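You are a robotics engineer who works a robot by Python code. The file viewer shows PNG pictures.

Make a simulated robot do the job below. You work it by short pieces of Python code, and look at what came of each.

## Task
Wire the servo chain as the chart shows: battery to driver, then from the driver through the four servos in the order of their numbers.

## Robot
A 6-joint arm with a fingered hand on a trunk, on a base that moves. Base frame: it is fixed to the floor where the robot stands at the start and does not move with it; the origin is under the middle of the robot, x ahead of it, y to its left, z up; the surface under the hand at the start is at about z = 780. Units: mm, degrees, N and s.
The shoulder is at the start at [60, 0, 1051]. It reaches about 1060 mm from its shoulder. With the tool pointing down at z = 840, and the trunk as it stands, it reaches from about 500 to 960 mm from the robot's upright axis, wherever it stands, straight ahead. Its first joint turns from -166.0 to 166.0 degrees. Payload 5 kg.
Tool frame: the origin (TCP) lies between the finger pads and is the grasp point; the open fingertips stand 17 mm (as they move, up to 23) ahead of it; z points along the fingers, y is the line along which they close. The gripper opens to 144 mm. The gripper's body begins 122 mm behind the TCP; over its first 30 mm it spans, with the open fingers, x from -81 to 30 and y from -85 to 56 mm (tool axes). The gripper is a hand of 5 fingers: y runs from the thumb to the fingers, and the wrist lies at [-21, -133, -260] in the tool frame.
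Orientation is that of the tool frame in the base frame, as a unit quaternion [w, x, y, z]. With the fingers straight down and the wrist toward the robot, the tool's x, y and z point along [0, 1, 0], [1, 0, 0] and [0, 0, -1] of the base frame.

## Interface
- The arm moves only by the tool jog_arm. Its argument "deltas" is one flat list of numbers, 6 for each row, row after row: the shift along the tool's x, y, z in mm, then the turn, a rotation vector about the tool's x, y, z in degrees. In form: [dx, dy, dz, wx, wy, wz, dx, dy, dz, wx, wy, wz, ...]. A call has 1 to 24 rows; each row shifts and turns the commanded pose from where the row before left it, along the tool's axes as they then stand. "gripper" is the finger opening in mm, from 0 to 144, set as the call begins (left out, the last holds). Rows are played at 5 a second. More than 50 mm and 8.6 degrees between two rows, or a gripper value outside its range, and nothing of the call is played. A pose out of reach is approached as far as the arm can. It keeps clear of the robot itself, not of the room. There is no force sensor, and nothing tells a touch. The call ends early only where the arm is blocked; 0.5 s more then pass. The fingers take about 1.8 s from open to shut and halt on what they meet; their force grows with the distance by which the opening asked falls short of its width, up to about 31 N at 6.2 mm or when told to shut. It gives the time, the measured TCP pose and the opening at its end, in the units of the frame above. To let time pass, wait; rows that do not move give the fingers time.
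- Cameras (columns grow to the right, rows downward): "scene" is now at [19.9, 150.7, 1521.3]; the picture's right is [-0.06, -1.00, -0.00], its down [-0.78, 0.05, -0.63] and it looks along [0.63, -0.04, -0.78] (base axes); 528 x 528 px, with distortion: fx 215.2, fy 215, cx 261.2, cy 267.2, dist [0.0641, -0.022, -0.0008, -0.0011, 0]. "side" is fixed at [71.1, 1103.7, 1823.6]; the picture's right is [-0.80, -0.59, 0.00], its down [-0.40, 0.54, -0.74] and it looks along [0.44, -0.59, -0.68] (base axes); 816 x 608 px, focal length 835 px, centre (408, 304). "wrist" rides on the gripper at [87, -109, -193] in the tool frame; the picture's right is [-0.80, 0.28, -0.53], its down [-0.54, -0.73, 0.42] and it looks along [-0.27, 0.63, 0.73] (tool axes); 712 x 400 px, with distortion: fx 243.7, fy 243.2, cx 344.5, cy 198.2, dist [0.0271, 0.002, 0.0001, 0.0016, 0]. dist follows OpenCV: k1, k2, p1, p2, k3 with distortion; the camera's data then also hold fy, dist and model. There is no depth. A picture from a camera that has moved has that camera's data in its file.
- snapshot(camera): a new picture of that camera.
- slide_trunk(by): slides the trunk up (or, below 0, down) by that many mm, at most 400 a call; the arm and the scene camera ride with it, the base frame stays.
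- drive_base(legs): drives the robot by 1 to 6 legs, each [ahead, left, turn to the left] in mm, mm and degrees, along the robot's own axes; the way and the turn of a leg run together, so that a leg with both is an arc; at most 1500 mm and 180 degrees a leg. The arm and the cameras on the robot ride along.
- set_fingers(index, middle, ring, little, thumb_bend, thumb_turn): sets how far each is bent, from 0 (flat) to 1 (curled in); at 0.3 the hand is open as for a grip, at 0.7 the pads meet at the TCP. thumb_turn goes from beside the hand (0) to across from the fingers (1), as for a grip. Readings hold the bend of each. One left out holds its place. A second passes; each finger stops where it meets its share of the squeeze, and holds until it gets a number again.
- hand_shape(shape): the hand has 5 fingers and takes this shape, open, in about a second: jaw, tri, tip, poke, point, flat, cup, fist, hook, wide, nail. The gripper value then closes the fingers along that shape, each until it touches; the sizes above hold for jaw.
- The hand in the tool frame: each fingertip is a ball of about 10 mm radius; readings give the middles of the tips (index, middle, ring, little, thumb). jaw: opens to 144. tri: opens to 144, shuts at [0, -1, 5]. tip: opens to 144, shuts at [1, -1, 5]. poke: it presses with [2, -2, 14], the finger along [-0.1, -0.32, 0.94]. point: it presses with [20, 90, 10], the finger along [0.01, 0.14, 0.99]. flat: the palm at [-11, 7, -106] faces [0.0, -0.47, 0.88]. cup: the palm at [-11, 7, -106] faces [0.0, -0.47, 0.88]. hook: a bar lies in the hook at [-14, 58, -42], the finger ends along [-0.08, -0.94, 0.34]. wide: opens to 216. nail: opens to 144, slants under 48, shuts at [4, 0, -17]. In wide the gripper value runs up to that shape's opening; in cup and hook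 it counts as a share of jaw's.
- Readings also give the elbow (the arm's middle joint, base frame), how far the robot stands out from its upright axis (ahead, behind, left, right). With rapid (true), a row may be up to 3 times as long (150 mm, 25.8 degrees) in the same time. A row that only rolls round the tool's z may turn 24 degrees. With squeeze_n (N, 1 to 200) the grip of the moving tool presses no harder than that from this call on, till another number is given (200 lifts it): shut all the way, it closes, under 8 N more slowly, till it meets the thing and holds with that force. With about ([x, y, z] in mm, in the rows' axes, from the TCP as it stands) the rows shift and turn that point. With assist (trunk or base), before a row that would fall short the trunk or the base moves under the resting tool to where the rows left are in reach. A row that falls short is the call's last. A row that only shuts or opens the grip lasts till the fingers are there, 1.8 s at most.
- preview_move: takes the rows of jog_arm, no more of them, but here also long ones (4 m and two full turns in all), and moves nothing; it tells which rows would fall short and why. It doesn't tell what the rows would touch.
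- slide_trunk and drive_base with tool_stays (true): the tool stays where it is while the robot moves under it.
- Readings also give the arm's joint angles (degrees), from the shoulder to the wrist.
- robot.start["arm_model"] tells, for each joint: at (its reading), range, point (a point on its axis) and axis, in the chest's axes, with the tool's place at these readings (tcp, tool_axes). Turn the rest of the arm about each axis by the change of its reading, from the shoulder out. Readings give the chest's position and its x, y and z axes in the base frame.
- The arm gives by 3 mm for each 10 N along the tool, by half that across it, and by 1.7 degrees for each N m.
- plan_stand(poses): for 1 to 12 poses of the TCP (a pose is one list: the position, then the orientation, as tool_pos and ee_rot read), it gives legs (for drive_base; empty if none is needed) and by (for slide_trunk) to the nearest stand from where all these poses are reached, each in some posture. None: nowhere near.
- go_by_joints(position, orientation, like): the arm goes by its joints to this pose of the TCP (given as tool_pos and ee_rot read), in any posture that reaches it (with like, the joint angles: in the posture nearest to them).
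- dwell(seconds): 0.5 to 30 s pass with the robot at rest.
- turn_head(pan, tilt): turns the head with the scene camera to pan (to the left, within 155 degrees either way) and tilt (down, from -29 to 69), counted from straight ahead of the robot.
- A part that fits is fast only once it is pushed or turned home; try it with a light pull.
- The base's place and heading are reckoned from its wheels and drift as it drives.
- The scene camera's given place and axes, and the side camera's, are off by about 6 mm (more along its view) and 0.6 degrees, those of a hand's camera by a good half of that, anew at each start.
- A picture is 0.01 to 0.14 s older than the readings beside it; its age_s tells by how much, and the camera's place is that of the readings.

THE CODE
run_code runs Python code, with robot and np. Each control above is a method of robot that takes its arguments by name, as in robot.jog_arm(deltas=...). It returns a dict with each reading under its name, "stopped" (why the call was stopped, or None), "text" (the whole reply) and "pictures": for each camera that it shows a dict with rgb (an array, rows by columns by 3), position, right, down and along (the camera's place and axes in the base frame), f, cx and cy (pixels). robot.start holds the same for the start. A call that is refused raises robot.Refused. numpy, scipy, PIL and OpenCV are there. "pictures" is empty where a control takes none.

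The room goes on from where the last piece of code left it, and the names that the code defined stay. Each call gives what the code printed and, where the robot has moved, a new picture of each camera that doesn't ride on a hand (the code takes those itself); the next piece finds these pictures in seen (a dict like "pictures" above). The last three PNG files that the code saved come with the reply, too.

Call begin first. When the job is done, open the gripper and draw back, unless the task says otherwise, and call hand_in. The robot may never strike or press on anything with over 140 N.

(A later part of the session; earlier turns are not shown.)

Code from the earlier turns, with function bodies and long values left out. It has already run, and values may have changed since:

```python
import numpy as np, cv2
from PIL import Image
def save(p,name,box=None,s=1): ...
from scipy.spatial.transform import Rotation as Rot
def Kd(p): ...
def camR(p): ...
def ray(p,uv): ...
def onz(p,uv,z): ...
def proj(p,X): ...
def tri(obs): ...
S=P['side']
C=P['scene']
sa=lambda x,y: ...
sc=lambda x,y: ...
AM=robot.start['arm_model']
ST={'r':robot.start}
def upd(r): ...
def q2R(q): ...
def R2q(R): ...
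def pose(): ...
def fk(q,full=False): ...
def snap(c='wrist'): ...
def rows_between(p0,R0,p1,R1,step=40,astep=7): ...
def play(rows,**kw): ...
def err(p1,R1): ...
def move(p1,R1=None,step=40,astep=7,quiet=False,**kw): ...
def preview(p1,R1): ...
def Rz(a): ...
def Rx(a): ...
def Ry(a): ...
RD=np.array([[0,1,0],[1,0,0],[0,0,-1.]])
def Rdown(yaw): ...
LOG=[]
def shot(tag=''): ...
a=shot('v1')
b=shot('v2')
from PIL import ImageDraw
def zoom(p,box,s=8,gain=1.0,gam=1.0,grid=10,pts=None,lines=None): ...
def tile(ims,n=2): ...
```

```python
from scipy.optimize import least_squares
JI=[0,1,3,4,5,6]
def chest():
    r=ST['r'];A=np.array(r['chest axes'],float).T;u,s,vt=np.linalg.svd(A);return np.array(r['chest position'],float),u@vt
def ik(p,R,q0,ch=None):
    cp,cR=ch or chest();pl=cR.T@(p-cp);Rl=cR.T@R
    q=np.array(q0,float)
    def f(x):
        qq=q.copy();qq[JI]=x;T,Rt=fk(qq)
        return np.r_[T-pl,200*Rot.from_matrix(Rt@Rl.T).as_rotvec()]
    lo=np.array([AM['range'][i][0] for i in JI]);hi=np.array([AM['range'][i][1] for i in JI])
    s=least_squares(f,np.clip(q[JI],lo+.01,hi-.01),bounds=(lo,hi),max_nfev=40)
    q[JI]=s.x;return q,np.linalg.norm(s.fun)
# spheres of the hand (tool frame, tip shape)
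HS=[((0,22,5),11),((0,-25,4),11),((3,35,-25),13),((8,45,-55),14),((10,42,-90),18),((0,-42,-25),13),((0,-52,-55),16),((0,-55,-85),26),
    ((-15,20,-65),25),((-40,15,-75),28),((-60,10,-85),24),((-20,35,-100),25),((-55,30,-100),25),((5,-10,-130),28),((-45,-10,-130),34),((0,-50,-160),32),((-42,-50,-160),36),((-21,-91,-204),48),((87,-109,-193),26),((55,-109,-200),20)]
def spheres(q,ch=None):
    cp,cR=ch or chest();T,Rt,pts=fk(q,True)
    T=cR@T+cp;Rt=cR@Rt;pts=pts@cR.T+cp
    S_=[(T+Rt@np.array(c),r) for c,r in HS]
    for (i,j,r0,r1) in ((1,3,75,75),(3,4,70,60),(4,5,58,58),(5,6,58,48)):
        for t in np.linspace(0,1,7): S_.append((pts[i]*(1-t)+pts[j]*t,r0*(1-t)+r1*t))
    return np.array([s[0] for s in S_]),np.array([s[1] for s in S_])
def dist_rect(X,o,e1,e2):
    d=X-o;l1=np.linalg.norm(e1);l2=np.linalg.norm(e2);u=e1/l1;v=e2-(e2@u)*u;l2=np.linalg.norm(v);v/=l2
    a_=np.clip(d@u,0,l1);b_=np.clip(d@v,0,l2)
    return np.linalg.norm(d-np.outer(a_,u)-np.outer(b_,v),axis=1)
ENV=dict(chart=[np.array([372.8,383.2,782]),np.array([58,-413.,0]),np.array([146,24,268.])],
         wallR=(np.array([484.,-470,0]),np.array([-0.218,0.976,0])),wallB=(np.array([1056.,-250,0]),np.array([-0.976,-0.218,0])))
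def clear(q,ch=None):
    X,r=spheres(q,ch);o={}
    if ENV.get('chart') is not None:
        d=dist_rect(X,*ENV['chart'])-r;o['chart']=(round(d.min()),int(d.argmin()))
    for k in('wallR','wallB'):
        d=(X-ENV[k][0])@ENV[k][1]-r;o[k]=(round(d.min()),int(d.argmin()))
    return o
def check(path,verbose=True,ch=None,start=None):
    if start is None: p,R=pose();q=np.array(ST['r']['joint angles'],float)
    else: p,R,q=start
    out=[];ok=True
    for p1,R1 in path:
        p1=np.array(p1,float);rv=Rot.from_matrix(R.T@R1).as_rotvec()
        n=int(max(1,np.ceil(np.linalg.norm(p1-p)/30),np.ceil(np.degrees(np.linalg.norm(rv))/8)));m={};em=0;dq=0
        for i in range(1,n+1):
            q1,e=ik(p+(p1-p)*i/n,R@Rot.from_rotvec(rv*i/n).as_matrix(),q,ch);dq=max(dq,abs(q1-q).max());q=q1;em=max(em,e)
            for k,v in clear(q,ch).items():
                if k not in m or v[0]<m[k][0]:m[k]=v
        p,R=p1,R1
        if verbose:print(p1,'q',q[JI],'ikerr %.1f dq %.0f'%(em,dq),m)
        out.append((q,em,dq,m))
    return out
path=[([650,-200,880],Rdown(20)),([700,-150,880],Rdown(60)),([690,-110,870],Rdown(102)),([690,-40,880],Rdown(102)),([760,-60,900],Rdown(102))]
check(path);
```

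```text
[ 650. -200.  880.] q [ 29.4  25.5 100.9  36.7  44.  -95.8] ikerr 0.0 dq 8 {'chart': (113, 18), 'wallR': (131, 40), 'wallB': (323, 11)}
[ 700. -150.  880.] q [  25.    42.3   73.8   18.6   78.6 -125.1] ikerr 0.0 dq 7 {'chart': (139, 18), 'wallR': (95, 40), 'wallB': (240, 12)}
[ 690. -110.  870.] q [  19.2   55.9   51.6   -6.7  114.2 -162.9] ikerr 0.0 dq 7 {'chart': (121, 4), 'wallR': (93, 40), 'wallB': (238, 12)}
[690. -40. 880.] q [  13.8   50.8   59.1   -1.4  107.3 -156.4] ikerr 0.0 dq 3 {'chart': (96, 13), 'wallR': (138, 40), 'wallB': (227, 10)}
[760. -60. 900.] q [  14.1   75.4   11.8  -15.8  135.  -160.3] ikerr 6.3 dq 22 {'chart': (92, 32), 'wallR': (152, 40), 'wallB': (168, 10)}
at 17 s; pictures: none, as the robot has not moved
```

```python
V=[]
for p,R in path[:4]:
    move(p,R);robot.dwell(seconds=0.5);upd(robot.dwell(seconds=0.5));V.append(shot('cal'))
save(tile([v['rgb'] for v in V]),'a.png')
save(V[3],'b.png',None,2)
for v in LOG:
    p,R=v['tool'];print(v['id'],R.T@(v['position']-p),np.round(R.T@camR(v),3).tolist())
```

```text
at [ 650.8 -198.2  879. ] err [ 0.8  1.8 -1. ] [0.1 0.2 0.2] gap 29.1 q [29.3, 25.8, 0.0, 100.8, 36.8, 44.0, -96.0]
at [ 695.2 -150.   883.1] err [-4.8  0.   3.1] [-0.4  0.1  0.1] gap 29.1 q [25.0, 41.2, 0.0, 75.0, 18.3, 78.2, -125.0]
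at [ 690.7 -110.7  869.1] err [ 0.7 -0.7 -0.9] [-0.   0.1  0.1] gap 29.1 q [19.2, 55.9, 0.0, 51.6, -6.7, 114.2, -163.1]
at [689.5 -40.6 879.4] err [-0.5 -0.6 -0.6] [-0.4 -0.2  0.1] gap 29.1 q [13.6, 50.3, 0.0, 59.9, -1.2, 106.5, -156.1]
0 [  85.9 -109.5 -193.1] [[-0.796, -0.542, -0.269], [0.284, -0.727, 0.625], [-0.534, 0.421, 0.733]]
1 [  86.2 -111.5 -192.2] [[-0.796, -0.543, -0.267], [0.285, -0.725, 0.626], [-0.534, 0.422, 0.732]]
2 [  86.5 -109.8 -192.5] [[-0.795, -0.544, -0.267], [0.286, -0.726, 0.626], [-0.534, 0.421, 0.733]]
3 [  86.4 -109.4 -192.7] [[-0.795, -0.544, -0.268], [0.285, -0.725, 0.627], [-0.535, 0.422, 0.732]]
4 [  88.4 -110.1 -192.4] [[-0.797, -0.541, -0.267], [0.283, -0.726, 0.627], [-0.533, 0.425, 0.732]]
5 [  86.1 -109.1 -192.5] [[-0.796, -0.543, -0.268], [0.284, -0.725, 0.628], [-0.535, 0.424, 0.731]]
at 27 s; pictures: scene, side, a.png, b.png
```

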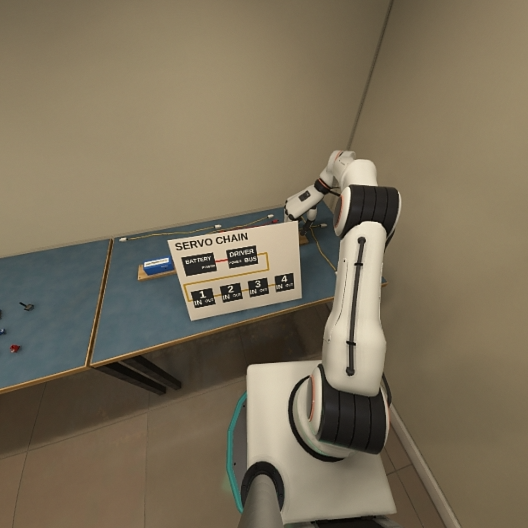

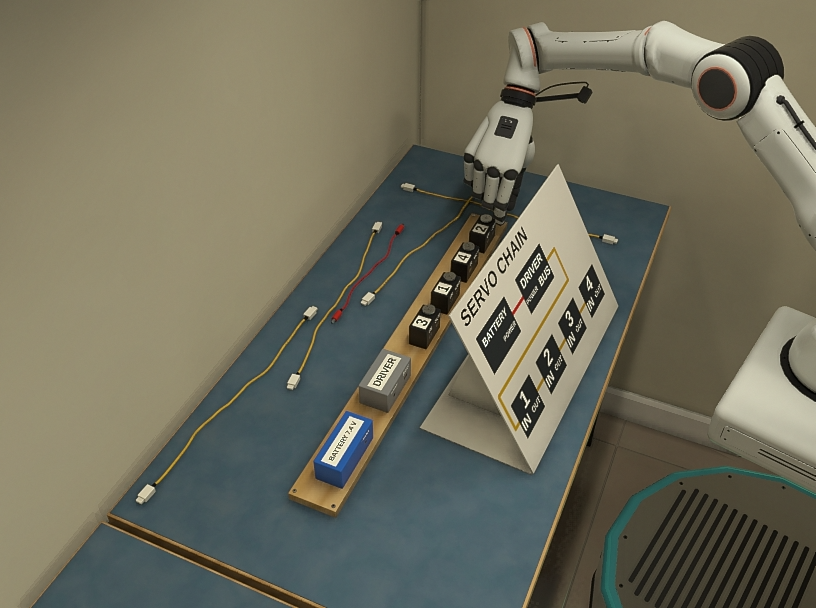

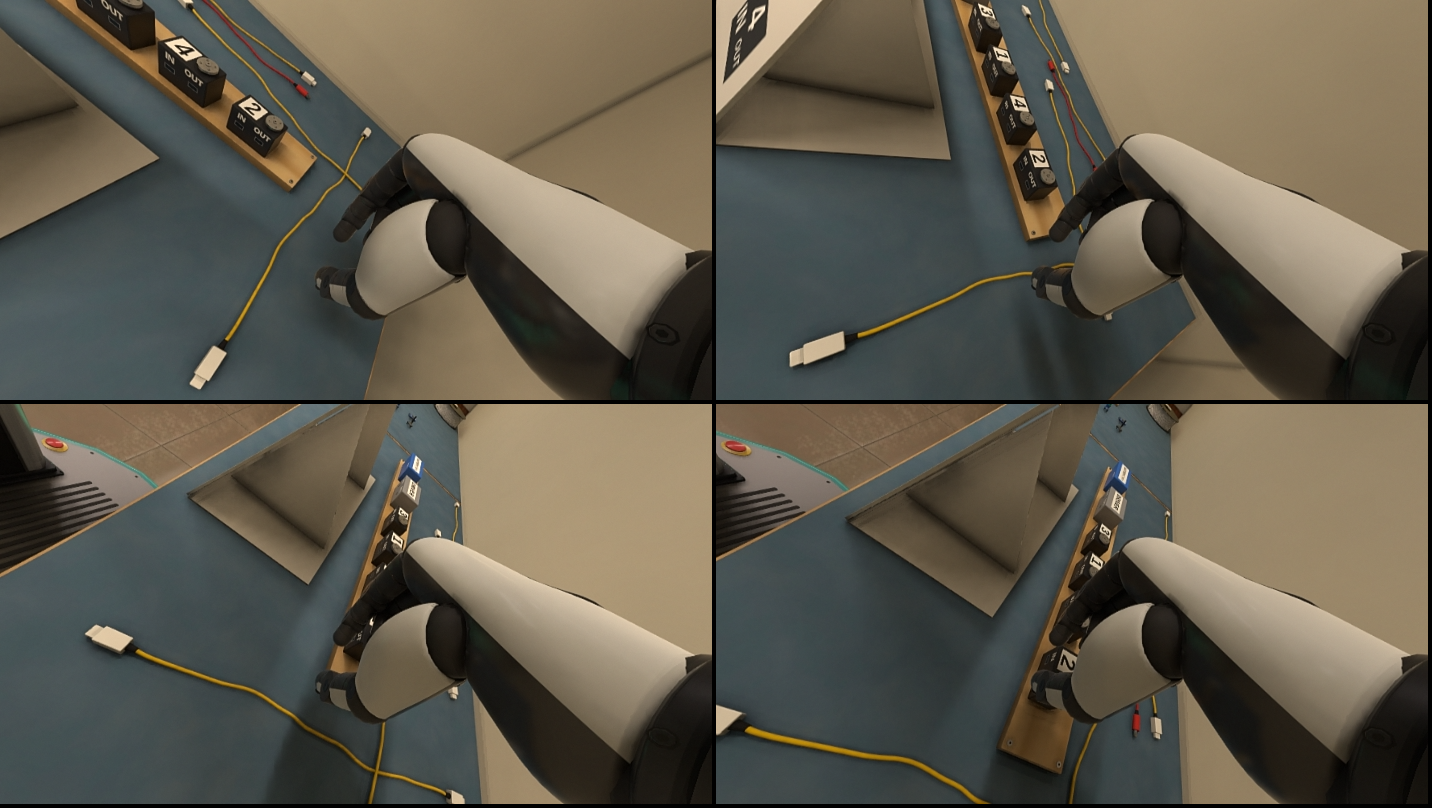

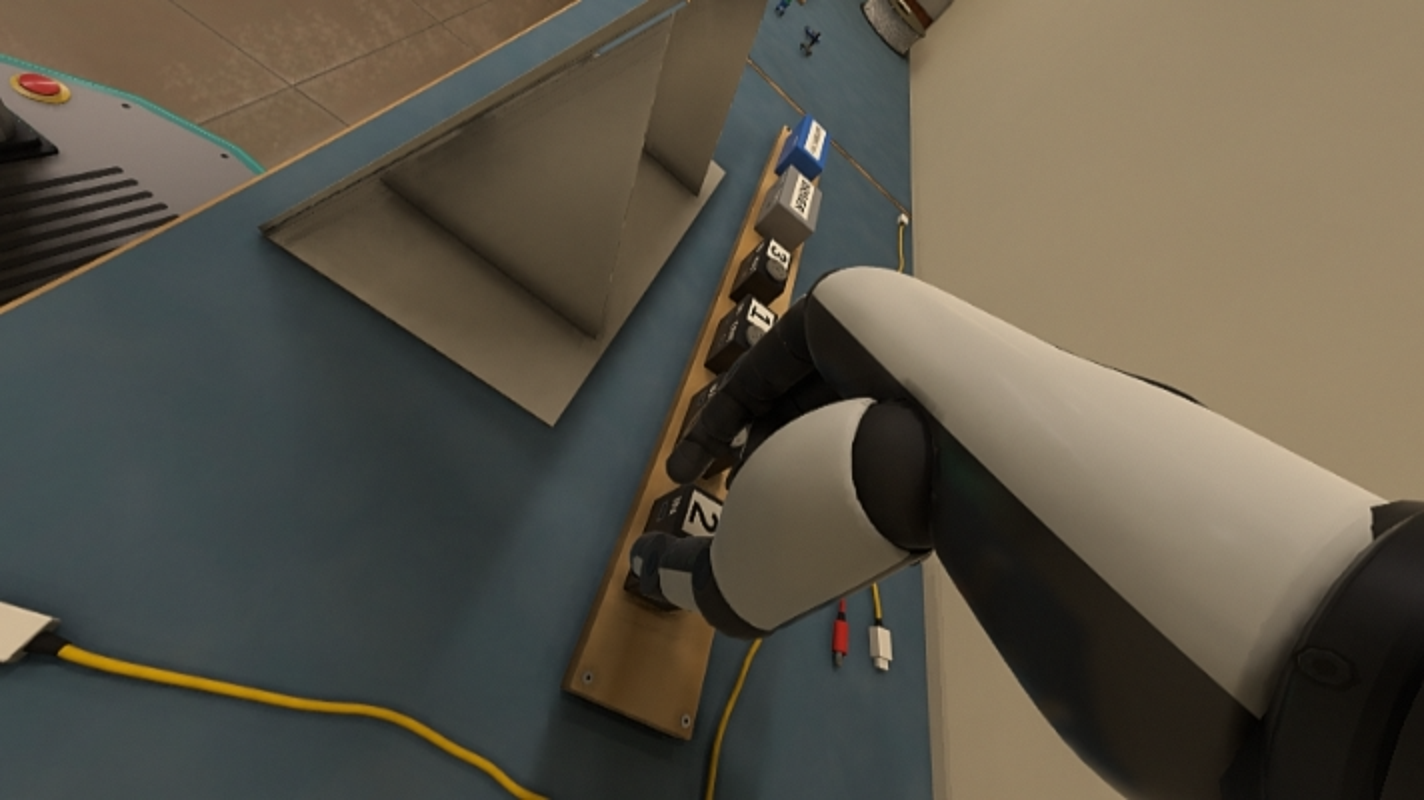

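```python
save(zoom(LOG[0],(110,60,300,200),6,gam=.7),'a.png')
save(zoom(LOG[2],(140,20,330,200),6,gam=.7),'b.png')
save(zoom(LOG[3],(200,80,380,250),6,gam=.7),'c.png')
```

```text
at 27 s; pictures: a.png, b.png, c.png
```

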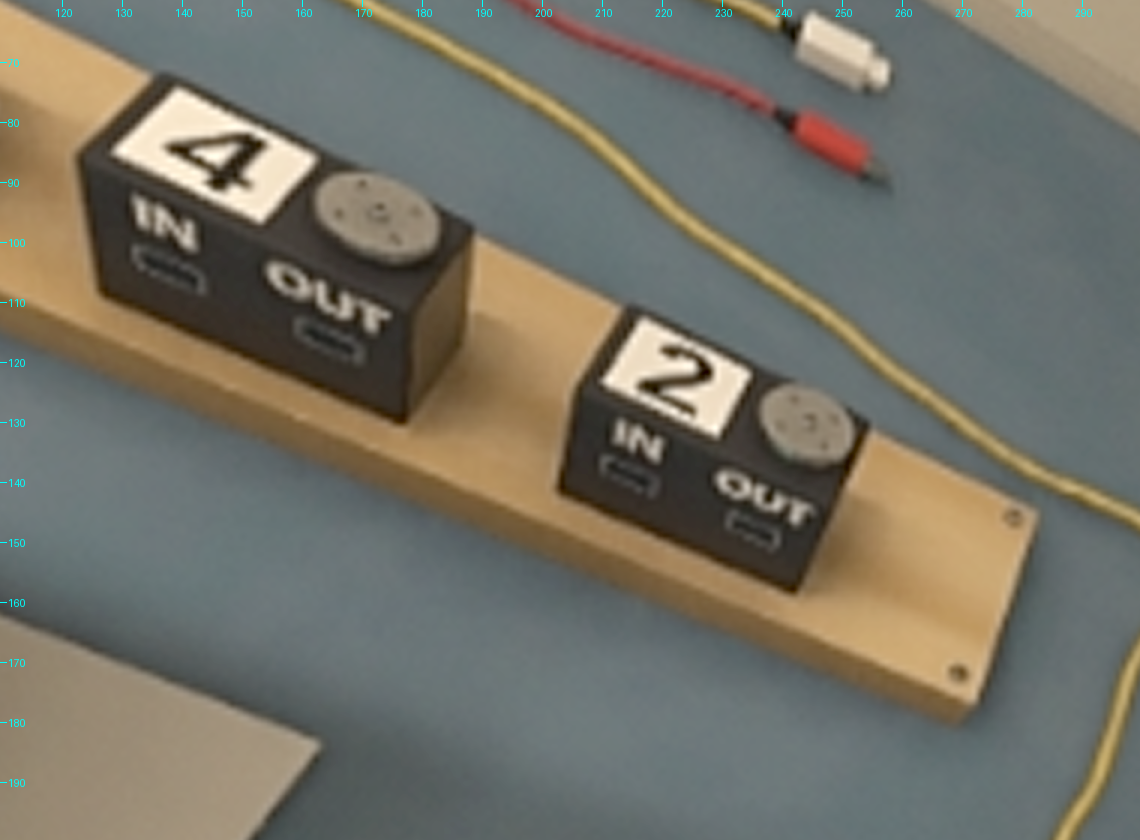

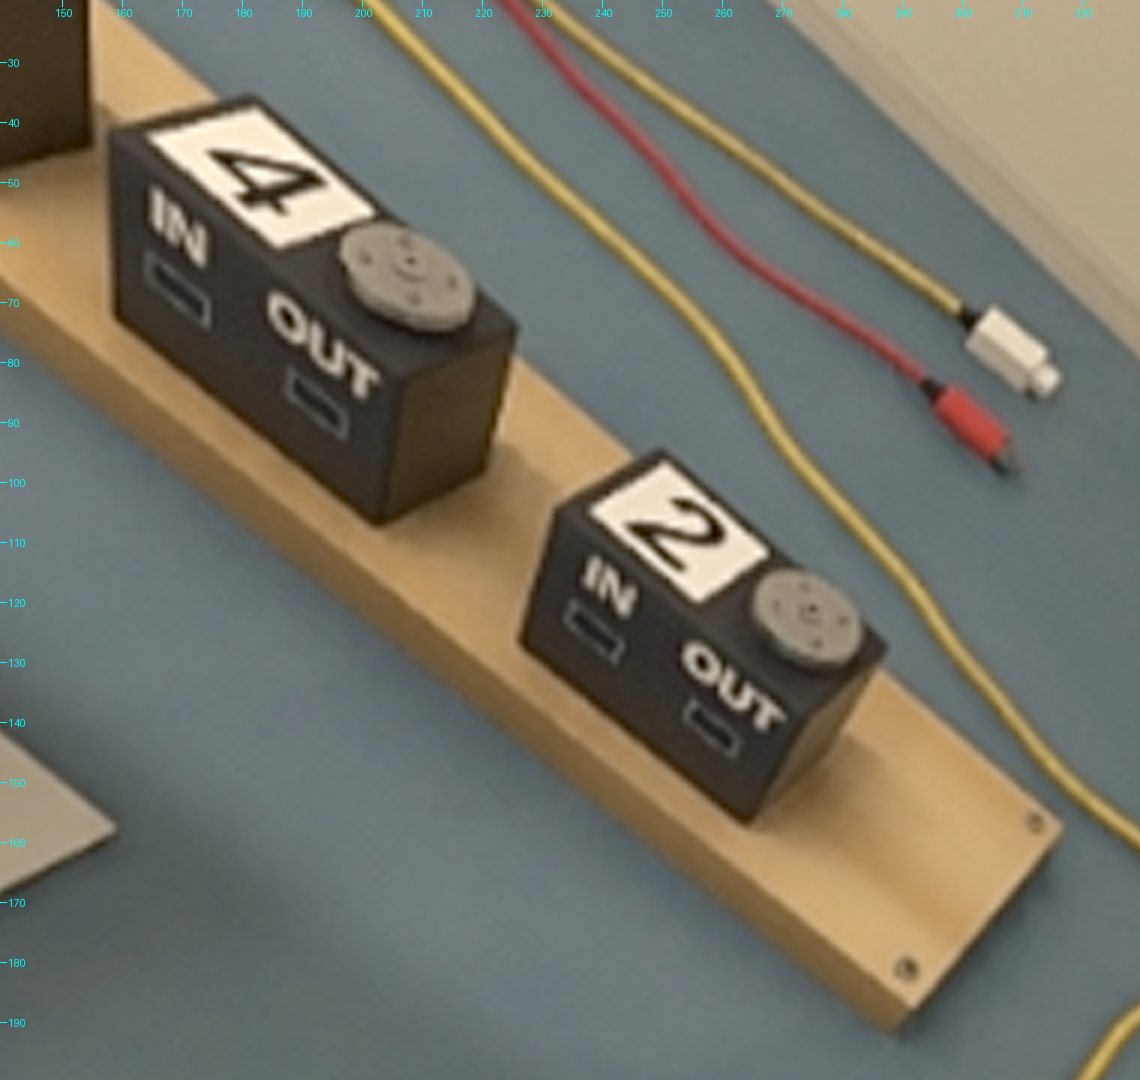

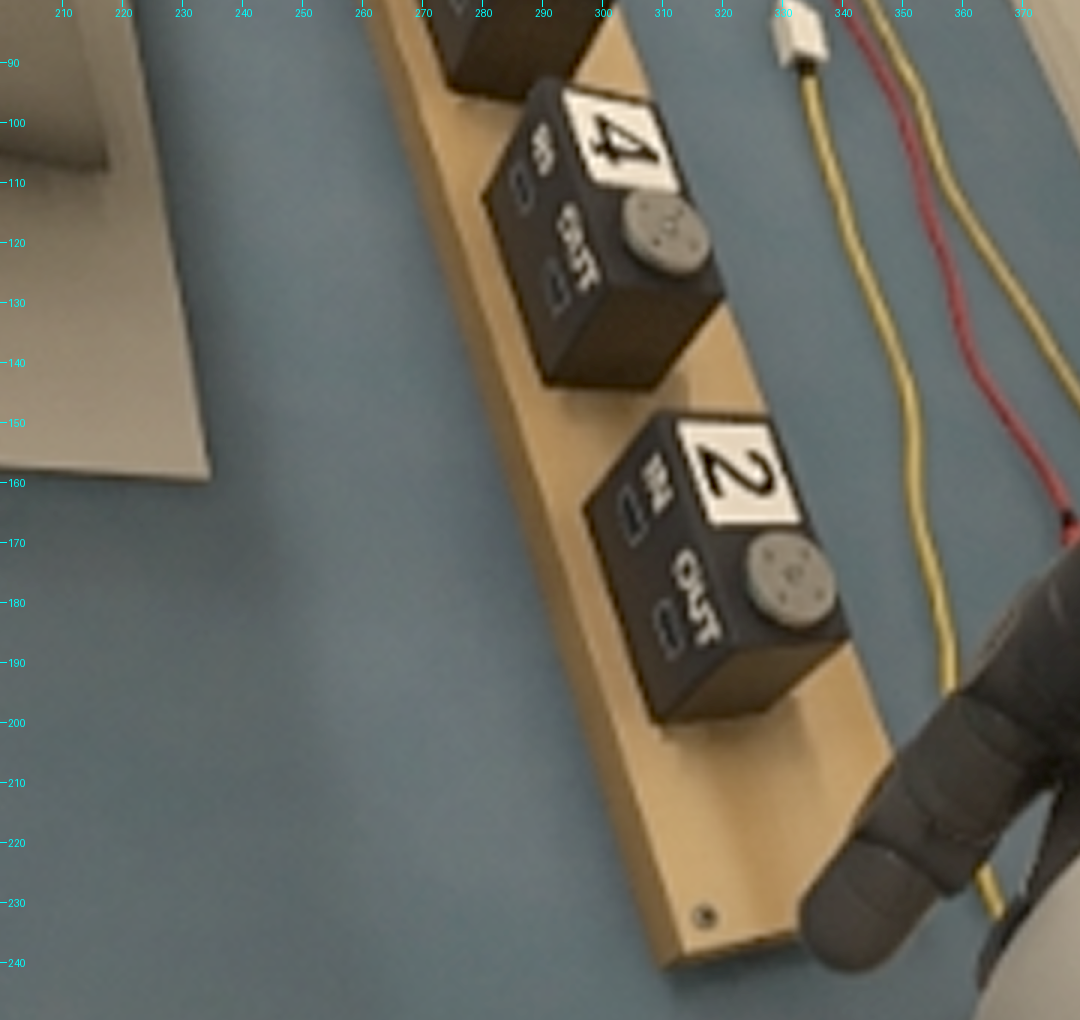

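```python
save(tile([zoom(LOG[2],(180,335,240,395),9),zoom(LOG[3],(65,320,150,380),8),zoom(LOG[4],(75,210,150,265),8),zoom(LOG[5],(405,290,460,345),9)]),'a.png')
save(zoom(LOG[5],(250,190,400,380),6,gam=.7),'b.png')
save(zoom(LOG[4],(170,0,430,200),5,gam=.7),'c.png')
```

```text
at 27 s; pictures: a.png, b.png, c.png
```

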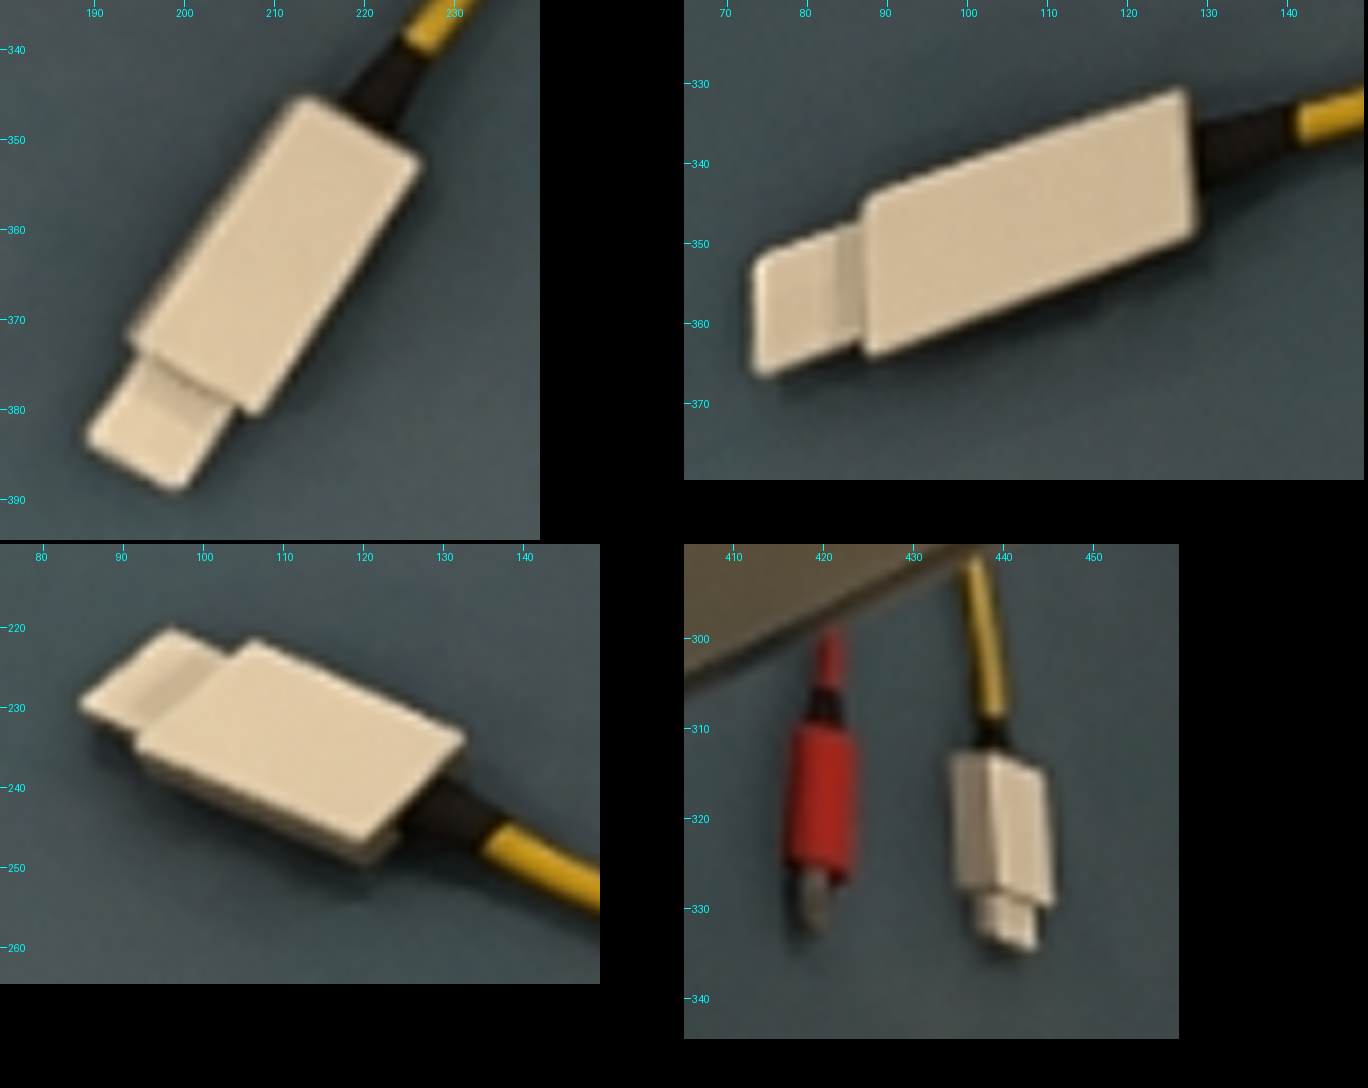

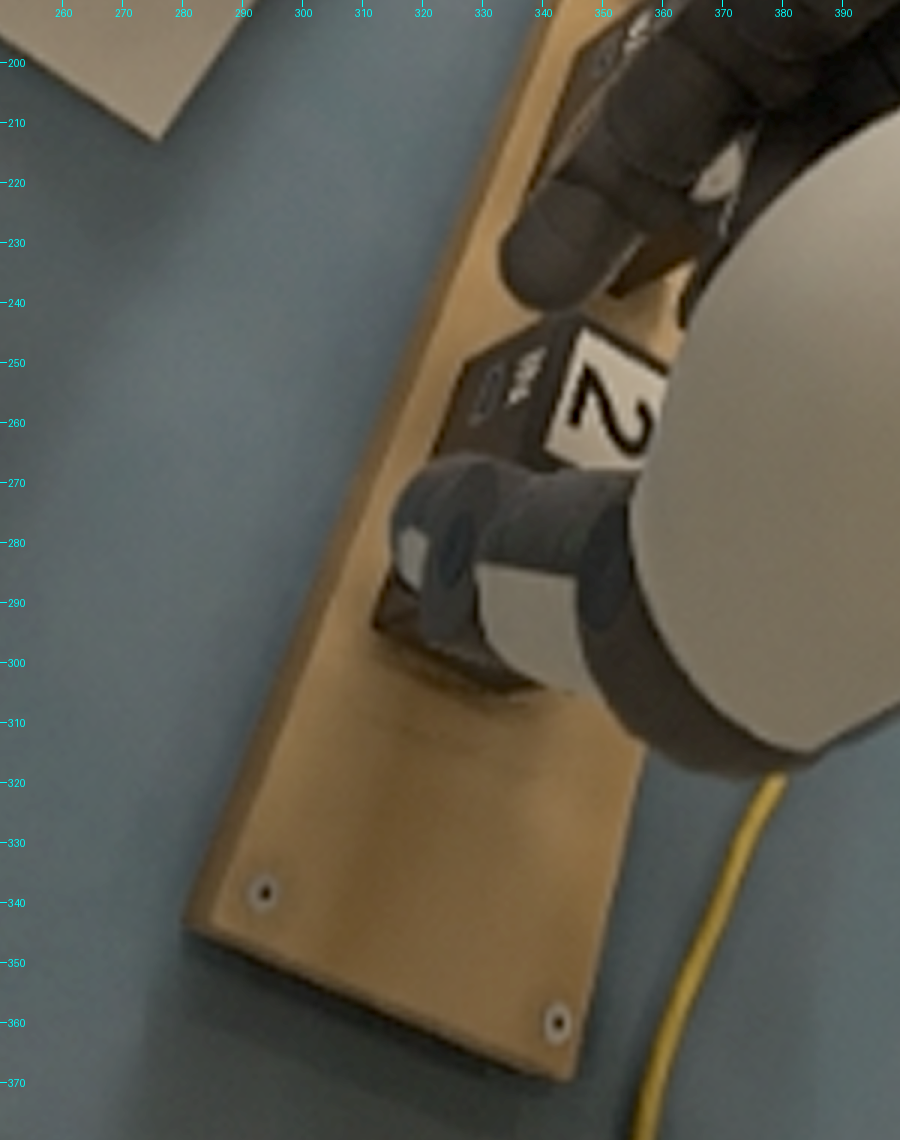

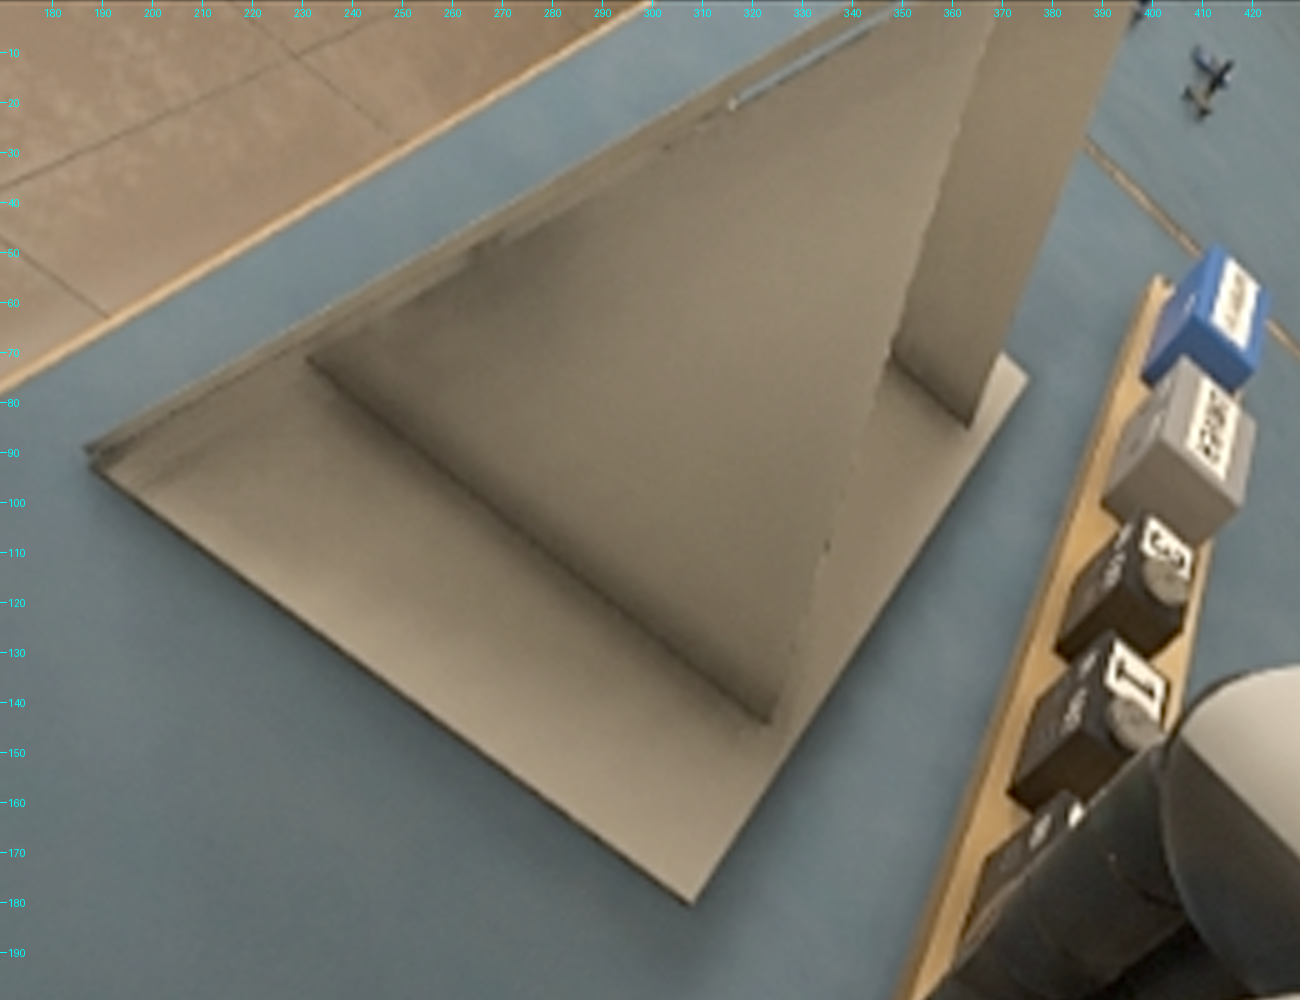

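```python
def Z(x0,y0,s,ox=0,oy=0): return lambda X,Y:(x0-.5+(X-ox+.5)/s,y0-.5+(Y-oy+.5)/s)
OBS=[]
def add(i,f,**k):
    for n,v in k.items(): OBS.append((i,n,np.array(f(*v))))
add(1,Z(110,0,6),scrF=(1140,835),scrB=(1187,667),chartB=(386,859),l2a=(734,411),l2b=(876,496),l2c=(913,421),l2d=(777,344),l4a=(108,43),l4b=(305,162),l4c=(380,98),h2=(983,483),h4=(455,159),
    in2=(762,550),out2=(909,630),in4=(187,232),out4=(390,346),s2bl=(667,579),s2br=(953,728),s4bl=(94,276),s4br=(485,482),s2tbr=(1050,505),s2tbl=(764,329),s4tbr=(574,214),s4tfl=(60,40),bdF=(1163,870),bdF0=(1137,907),bdB=(1216,667))
add(0,Z(110,60,6),scrF=(958,672),scrB=(1013,518),chartB=(323,744),l2a=(599,391),l2b=(719,439),l2c=(753,367),l2d=(638,319),l4a=(109,166),l4b=(265,224),l4c=(320,158),l4d=(177,86),h2=(808,421),h4=(379,213),
    in2=(629,476),out2=(753,531),in4=(168,270),out4=(330,340),s2bl=(557,491),s2br=(797,592),s4bl=(101,296),s4br=(405,424),s2tbr=(871,424),s2tbl=(630,305),s4tbr=(476,228),s4tfl=(77,158),bdF=(980,700),bdB=(1039,517))
OBS=[o for o in OBS if not(o[0]==0 and o[1]=='l4a')];add(0,Z(110,60,6),l4a=(109,154))
add(2,Z(140,20,6),scrF=(906,968),scrB=(1035,822),chartB=(119,828),l2a=(587,511),l2b=(699,604),l2c=(771,552),l2d=(660,460),l4a=(143,135),l4b=(281,251),l4c=(379,213),l4d=(247,106),h2=(810,611),h4=(410,262),
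    in2=(594,632),out2=(712,727),in4=(178,290),out4=(316,402),s2bl=(518,641),s2br=(748,825),s4bl=(114,318),s4br=(381,527),s2tbr=(889,648),s2tbl=(660,447),s4tbr=(520,325),s4tfl=(108,128),bdF=(916,1008),bdF0=(892,1036),bdB=(1064,826))
add(3,Z(200,80,6),scrF=(705,915),chartB=(210,479),l2a=(677,420),l2b=(710,525),l2c=(803,524),l2d=(768,423),l4a=(561,89),l4b=(591,183),l4d=(651,104),h2=(795,574),h4=(670,226),
    in2=(632,516),out2=(668,628),in4=(521,189),out4=(556,287),s2bl=(583,510),s2br=(655,724),s4bl=(482,197),s4br=(545,386),s2tbr=(852,637),s2tbl=(772,414),s4tbr=(727,296),bdF=(686,958),ribR=(108,172))
add(5,Z(250,190,6),scrF=(265,892),scrB=(558,1023),chartB=(158,143),l2a=(583,329),l2b=(544,447),in2=(487,393),s2br=(371,626),bdF0=(183,925))
add(4,Z(170,0,5),chartB=(692,905),chartF=(86,458),chartBL=(1029,379),ribR=(771,723),ribL=(971,428))
add(5,lambda x,y:(x/2-.25,y/2-.25),chartF=(261,230),chartBL=(725,173),ribR=(598,338),ribL=(698,196))
# plug D2 top face: back-left/right, front-left/right as seen looking along the nose
add(1,Z(275,270,10),pa=(240,175),pb=(353,200),pc=(319,423),pd=(199,399),na=(185,479),nb=(277,498))
add(0,Z(235,280,10,504,0),pa=(757,162),pb=(858,179),pc=(813,358),pd=(710,344),na=(699,405),nb=(782,414))
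add(2,Z(180,335,9),pa=(305,93),pb=(425,161),pc=(258,420),pd=(133,343),na=(84,440),nb=(180,494))
add(3,Z(65,320,8,684,0),pa=(1186,86),pb=(1197,236),pc=(867,360),pd=(863,198),na=(753,258),nb=(755,380))
add(4,Z(75,210,8,0,544),pa=(469,738),pb=(361,842),pc=(131,745),pd=(252,638),na=(171,626),nb=(77,704),pb0=(366,868))
TC0=np.array([87,-109.5,-193.]);RC0=np.mean([v['tool'][1].T@camR(v) for v in LOG],0);u,s,vt=np.linalg.svd(RC0);RC0=u@vt
def toolpose_of(v):
    # mean of the tool reading and the camera reading
    p,R=v['tool'];R2=camR(v)@RC0.T
    Rm=R@Rot.from_rotvec(.5*Rot.from_matrix(R.T@R2).as_rotvec()).as_matrix()
    return (p+(v['position']-Rm@TC0))/2,Rm
KW,DW=Kd(LOG[0])
def pj(Xc):
    x=Xc[...,0]/Xc[...,2];y=Xc[...,1]/Xc[...,2];r2=x*x+y*y;k1,k2,p1,p2,_=DW
    g=1+k1*r2+k2*r2*r2
    return np.stack([KW[0,0]*(x*g+2*p1*x*y+p2*(r2+2*x*x))+KW[0,2],KW[1,1]*(y*g+p1*(r2+2*y*y)+2*p2*x*y)+KW[1,2]],-1)
def rv(a): return Rot.from_rotvec(np.radians(a)).as_matrix()
def BA(OBS):
    names=sorted({o[1] for o in OBS if sum(o2[1]==o[1] for o2 in OBS)>1});ids=sorted({o[0] for o in OBS})
    O=[o for o in OBS if o[1] in names]
    X0=np.array([tri([(LOG[i],uv) for i,m,uv in O if m==n])[0] for n in names])
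    TP={i:toolpose_of(LOG[i]) for i in ids}
    def f(x):
        tc=TC0+x[:3];Rc=RC0@rv(x[3:6]);X=x[6+6*len(ids):].reshape(-1,3);r=[x[:3]/3,x[3:6]/.4]
        cams={}
        for k,i in enumerate(ids):
            d=x[6+6*k:12+6*k];p,R=TP[i];R=rv(d[3:])@R;cams[i]=(p+d[:3]+R@tc,R@Rc);r+=[d[:3]/.5,d[3:]/.1]
        for i,n,uv in O:
            c,R=cams[i];r.append((pj((X[names.index(n)]-c)@R)-uv)/.35)
        return np.concatenate(r)
    s=least_squares(f,np.r_[np.zeros(6+6*len(ids)),X0.ravel()],loss='soft_l1')
    res=s.fun[6+6*len(ids):].reshape(-1,2)*.35
    cov=np.linalg.inv(s.jac.T@s.jac)
    print('mount',np.round(s.x[:6],2).tolist(),'sd',np.round(np.sqrt(np.diag(cov))[:6],2).tolist(),'rms',res.std())
    print([(o[0],o[1],np.round(r,1).tolist()) for o,r in zip(O,res) if abs(r).max()>.8])
    print(np.round(s.x[6:6+6*len(ids)].reshape(-1,6),2).tolist())
    return s.x[:6],dict(zip(names,s.x[6+6*len(ids):].reshape(-1,3)))
mt,PT=BA(OBS)
for k,v in PT.items():print(k,v)
```

```text
mount [-1.38, 1.32, -0.09, 0.14, 0.42, 0.18] sd [1.21, 1.09, 3.0, 0.24, 0.22, 0.3] rms 0.2256739358609301
[(0, 'l2a', [0.3, -1.2]), (2, 'l4d', [1.1, -0.3]), (3, 'l2d', [-0.8, -0.0])]
[[0.21, -0.03, 0.04, 0.01, -0.01, 0.03], [0.09, 0.1, -0.2, -0.01, 0.0, -0.04], [-0.29, -0.08, 0.01, -0.01, -0.01, 0.0], [-0.02, -0.21, 0.06, -0.0, 0.01, -0.03], [0.35, 0.03, 0.16, -0.0, 0.0, 0.01], [-0.35, 0.19, -0.08, 0.01, 0.01, 0.02]]
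bdB [790. -94. 798.]
bdF [ 718.7 -111.   795.3]
bdF0 [ 719.6 -110.5  779.5]
chartB [620.5   1.  781.5]
chartBL [557.4 399.1 787.3]
chartF [429.1 -25.  778.3]
h2 [728.5 -39.2 844.9]
h4 [707.8  52.7 845.8]
in2 [704.2 -12.3 817.2]
in4 [684.1  80.4 817. ]
l2a [706.9  -0.  838.7]
l2b [712.1 -26.4 839.3]
l2c [737.3 -20.4 839.1]
l2d [729.6   5.2 839.9]
l4a [685.2  90.8 840.5]
l4b [693.   66.7 838. ]
l4c [716.1  71.3 839.6]
l4d [709.   96.4 841. ]
na [ 516.8 -195.3  784.9]
nb [ 519.1 -205.3  785.1]
out2 [710.4 -41.3 817.6]
out4 [690.5  51.  817.2]
pa [ 544.5 -187.3  787.4]
pb [ 547.7 -200.8  788. ]
pc [ 526.3 -205.6  787.5]
pd [ 523.3 -192.2  787.8]
ribL [558.5 328.  783.1]
ribR [597.1  85.6 778.7]
s2bl [703.    3.1 795.9]
s2br [714.9 -56.2 798. ]
s2tbl [733.    9.3 838.4]
s2tbr [746.3 -49.  837.6]
s4bl [682.   95.1 796.3]
s4br [694.3  35.3 798.4]
s4tbr [725.5  42.6 838.5]
s4tfl [681.6  94.7 838.4]
scrB [786.8 -88.  794.4]
scrF [ 724.2 -101.9  795.2]
at 27 s; pictures: none, as the robot has not moved
```

```python
TC=TC0+mt[:3];RC=RC0@rv(mt[3:6])
YB=12.2
nB=Rz(YB)@np.array([1.,0,0]);uB=Rz(YB)@np.array([0,1.,0]);zB=np.array([0,0,1.])
HS[18]=((90,-115,-200),28)
def Rgrip(head,opt,tilt,roll=0):
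    # nose heading 'head'; opt 2: nose along -x, opt 1: nose along +x; tilt>0 leans the wrist toward the nose direction; roll about the plug axis
    return Rz(head)@Ry(tilt)@Rx(roll)@Rdown(90 if opt==2 else -90)
print(Rgrip(0,2,15)@np.array([0,0,-100.]))
sock=PT['in2']
for opt,tilt in((2,0),(2,15),(1,15),(1,25)):
  for du in (0,95,190,285,380,470):
    p=sock+uB*du-nB*35;R=Rgrip(YB,opt,tilt);best=None
    for dn in (480,540,600):
      for lat in (-250,-120,0,120,250):
        sh=p-nB*dn+uB*lat;ch=(np.array([sh[0]-60,sh[1],1180.]),np.eye(3))
        q,e=ik(p,R,[0,45,0,60,0,100,-150 if opt==2 else 20],ch)
        if e>1:continue
        c=clear(q,ch)
        X,r=spheres(q,ch);d=dist_rect(X,*ENV['chart'])-r
        sc_=d[20:].min()
        if best is None or sc_>best[0]:best=(round(sc_),round(d[:20].min()),dn,lat,q[JI],c)
    print(opt,tilt,du,best)
```

```text
[25.9  0.  96.6]
2 0 0 (118, 101, 480, -250, array([ -25.3,   43.5,  105.8,   51.2,   47.6, -142.9]), {'chart': (101, 13), 'wallR': (77, 20), 'wallB': (243, 10)})
2 0 95 (66, 25, 480, -250, array([ -25.3,   43.5,  105.8,   51.2,   47.6, -142.9]), {'chart': (25, 18), 'wallR': (172, 20), 'wallB': (242, 10)})
2 0 190 (51, -17, 480, -120, array([ -10.7,   42.2,  108.4,   41.7,   54.2, -151.9]), {'chart': (-17, 18), 'wallR': (388, 26), 'wallB': (241, 10)})
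2 0 285 (45, -23, 480, -120, array([ -10.7,   42.2,  108.4,   41.7,   54.2, -151.9]), {'chart': (-23, 18), 'wallR': (483, 26), 'wallB': (241, 10)})
2 0 380 (38, -27, 480, 0, array([   2.7,   43.9,  105. ,   30.1,   61.9, -157.9]), {'chart': (-27, 18), 'wallR': (587, 40), 'wallB': (240, 10)})
2 0 470 (32, -22, 480, -250, array([ -25.3,   43.5,  105.8,   51.2,   47.6, -142.9]), {'chart': (-22, 18), 'wallR': (547, 20), 'wallB': (239, 10)})
2 15 0 (158, 127, 540, -250, array([ -22.7,   59.1,   76.4,   26.2,   71.8, -123.5]), {'chart': (127, 18), 'wallR': (78, 20), 'wallB': (182, 40)})
2 15 95 (111, 47, 480, -250, array([ -23.8,   51.9,   91.2,   32.4,   64.9, -127.3]), {'chart': (47, 18), 'wallR': (172, 20), 'wallB': (181, 40)})
2 15 190 (91, 24, 480, -120, array([ -10.8,   50.7,   93.9,   24.1,   70.6, -136.5]), {'chart': (24, 18), 'wallR': (388, 26), 'wallB': (180, 40)})
2 15 285 (86, 18, 480, -120, array([ -10.8,   50.7,   93.9,   24.1,   70.6, -136.5]), {'chart': (18, 18), 'wallR': (483, 26), 'wallB': (180, 40)})
2 15 380 (80, 11, 480, -120, array([ -10.8,   50.7,   93.9,   24.1,   70.6, -136.5]), {'chart': (11, 18), 'wallR': (578, 26), 'wallB': (179, 40)})
2 15 470 (75, 5, 480, -120, array([ -10.8,   50.7,   93.9,   24.1,   70.6, -136.5]), {'chart': (5, 18), 'wallR': (668, 26), 'wallB': (178, 40)})
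1 15 0 (63, 72, 480, 120, array([-13.6,  45.1, 103.2, -63.5,  67.3, 101.7]), {'chart': (63, 39), 'wallR': (339, 4), 'wallB': (159, 18)})
1 15 95 (57, 65, 480, 120, array([-13.6,  45.1, 103.2, -63.5,  67.3, 101.7]), {'chart': (57, 39), 'wallR': (434, 4), 'wallB': (158, 18)})
1 15 190 (51, 59, 480, 120, array([-13.6,  45.1, 103.2, -63.5,  67.3, 101.7]), {'chart': (51, 39), 'wallR': (529, 4), 'wallB': (158, 18)})
1 15 285 (46, 52, 480, 120, array([-13.6,  45.1, 103.2, -63.5,  67.3, 101.7]), {'chart': (46, 39), 'wallR': (624, 4), 'wallB': (157, 18)})
1 15 380 (50, 49, 600, 250, array([ -2. ,  60.5,  71.7, -65.6,  74.8,  80.1]), {'chart': (49, 16), 'wallR': (719, 4), 'wallB': (157, 18)})
1 15 470 (101, 60, 600, 250, array([ -2. ,  60.5,  71.7, -65.6,  74.8,  80.1]), {'chart': (60, 14), 'wallR': (809, 4), 'wallB': (156, 18)})
1 25 0 (88, 99, 480, 120, array([-13.5,  51.1,  93.2, -62.7,  79.8,  86.5]), {'chart': (88, 38), 'wallR': (339, 4), 'wallB': (132, 18)})
1 25 95 (83, 93, 480, 120, array([-13.5,  51.1,  93.2, -62.7,  79.8,  86.5]), {'chart': (83, 38), 'wallR': (434, 4), 'wallB': (131, 18)})
1 25 190 (77, 87, 480, 120, array([-13.5,  51.1,  93.2, -62.7,  79.8,  86.5]), {'chart': (77, 38), 'wallR': (529, 4), 'wallB': (130, 18)})
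1 25 285 (72, 81, 480, 120, array([-13.5,  51.1,  93.2, -62.7,  79.8,  86.5]), {'chart': (72, 38), 'wallR': (624, 4), 'wallB': (130, 18)})
1 25 380 (85, 75, 480, 250, array([ -0.6,  52.3,  90.5, -68.2,  74.5,  81.3]), {'chart': (75, 16), 'wallR': (719, 4), 'wallB': (129, 18)})
1 25 470 (126, 74, 600, 250, array([ -2.6,  69.2,  56.4, -69. ,  91.3,  63.2]), {'chart': (74, 10), 'wallR': (809, 4), 'wallB': (129, 18)})
at 27 s; pictures: none, as the robot has not moved
```

```python
move([690,-110,920],Rdown(102));move([640,-200,960],Rdown(30))
upd(robot.turn_head(pan=55,tilt=42))
c1=snap('scene');save(c1,'a.png',None,2.4)
print({k:v for k,v in c1.items() if k!='rgb'})
```

```text
at [ 692.9 -108.5  923. ] err [2.9 1.5 3. ] [ 0.4 -0.1  0.2] gap 29.1 q [19.2, 53.7, 0.0, 48.0, -10.2, 121.6, -164.1]
at [ 639.9 -202.   959.9] err [-0.1 -2.  -0.1] [-0.2 -0.  -0.3] gap 29.1 q [31.1, 21.5, 0.0, 94.7, 25.5, 60.6, -100.3]
{'position': array([  -7.9,  227.4, 1534.7]), 'right': array([ 0.8, -0.6, -0. ]), 'down': array([-0.4, -0.5, -0.7]), 'along': array([ 0.4,  0.6, -0.7]), 'f': 215.2, 'cx': 261.2, 'cy': 267.2, 'fy': 215.0, 'dist': array([ 0.1, -0. , -0. , -0. ,  0. ]), 'model': 'radial', 'age_s': 0.032}
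at 32 s; pictures: scene, side, a.png
```

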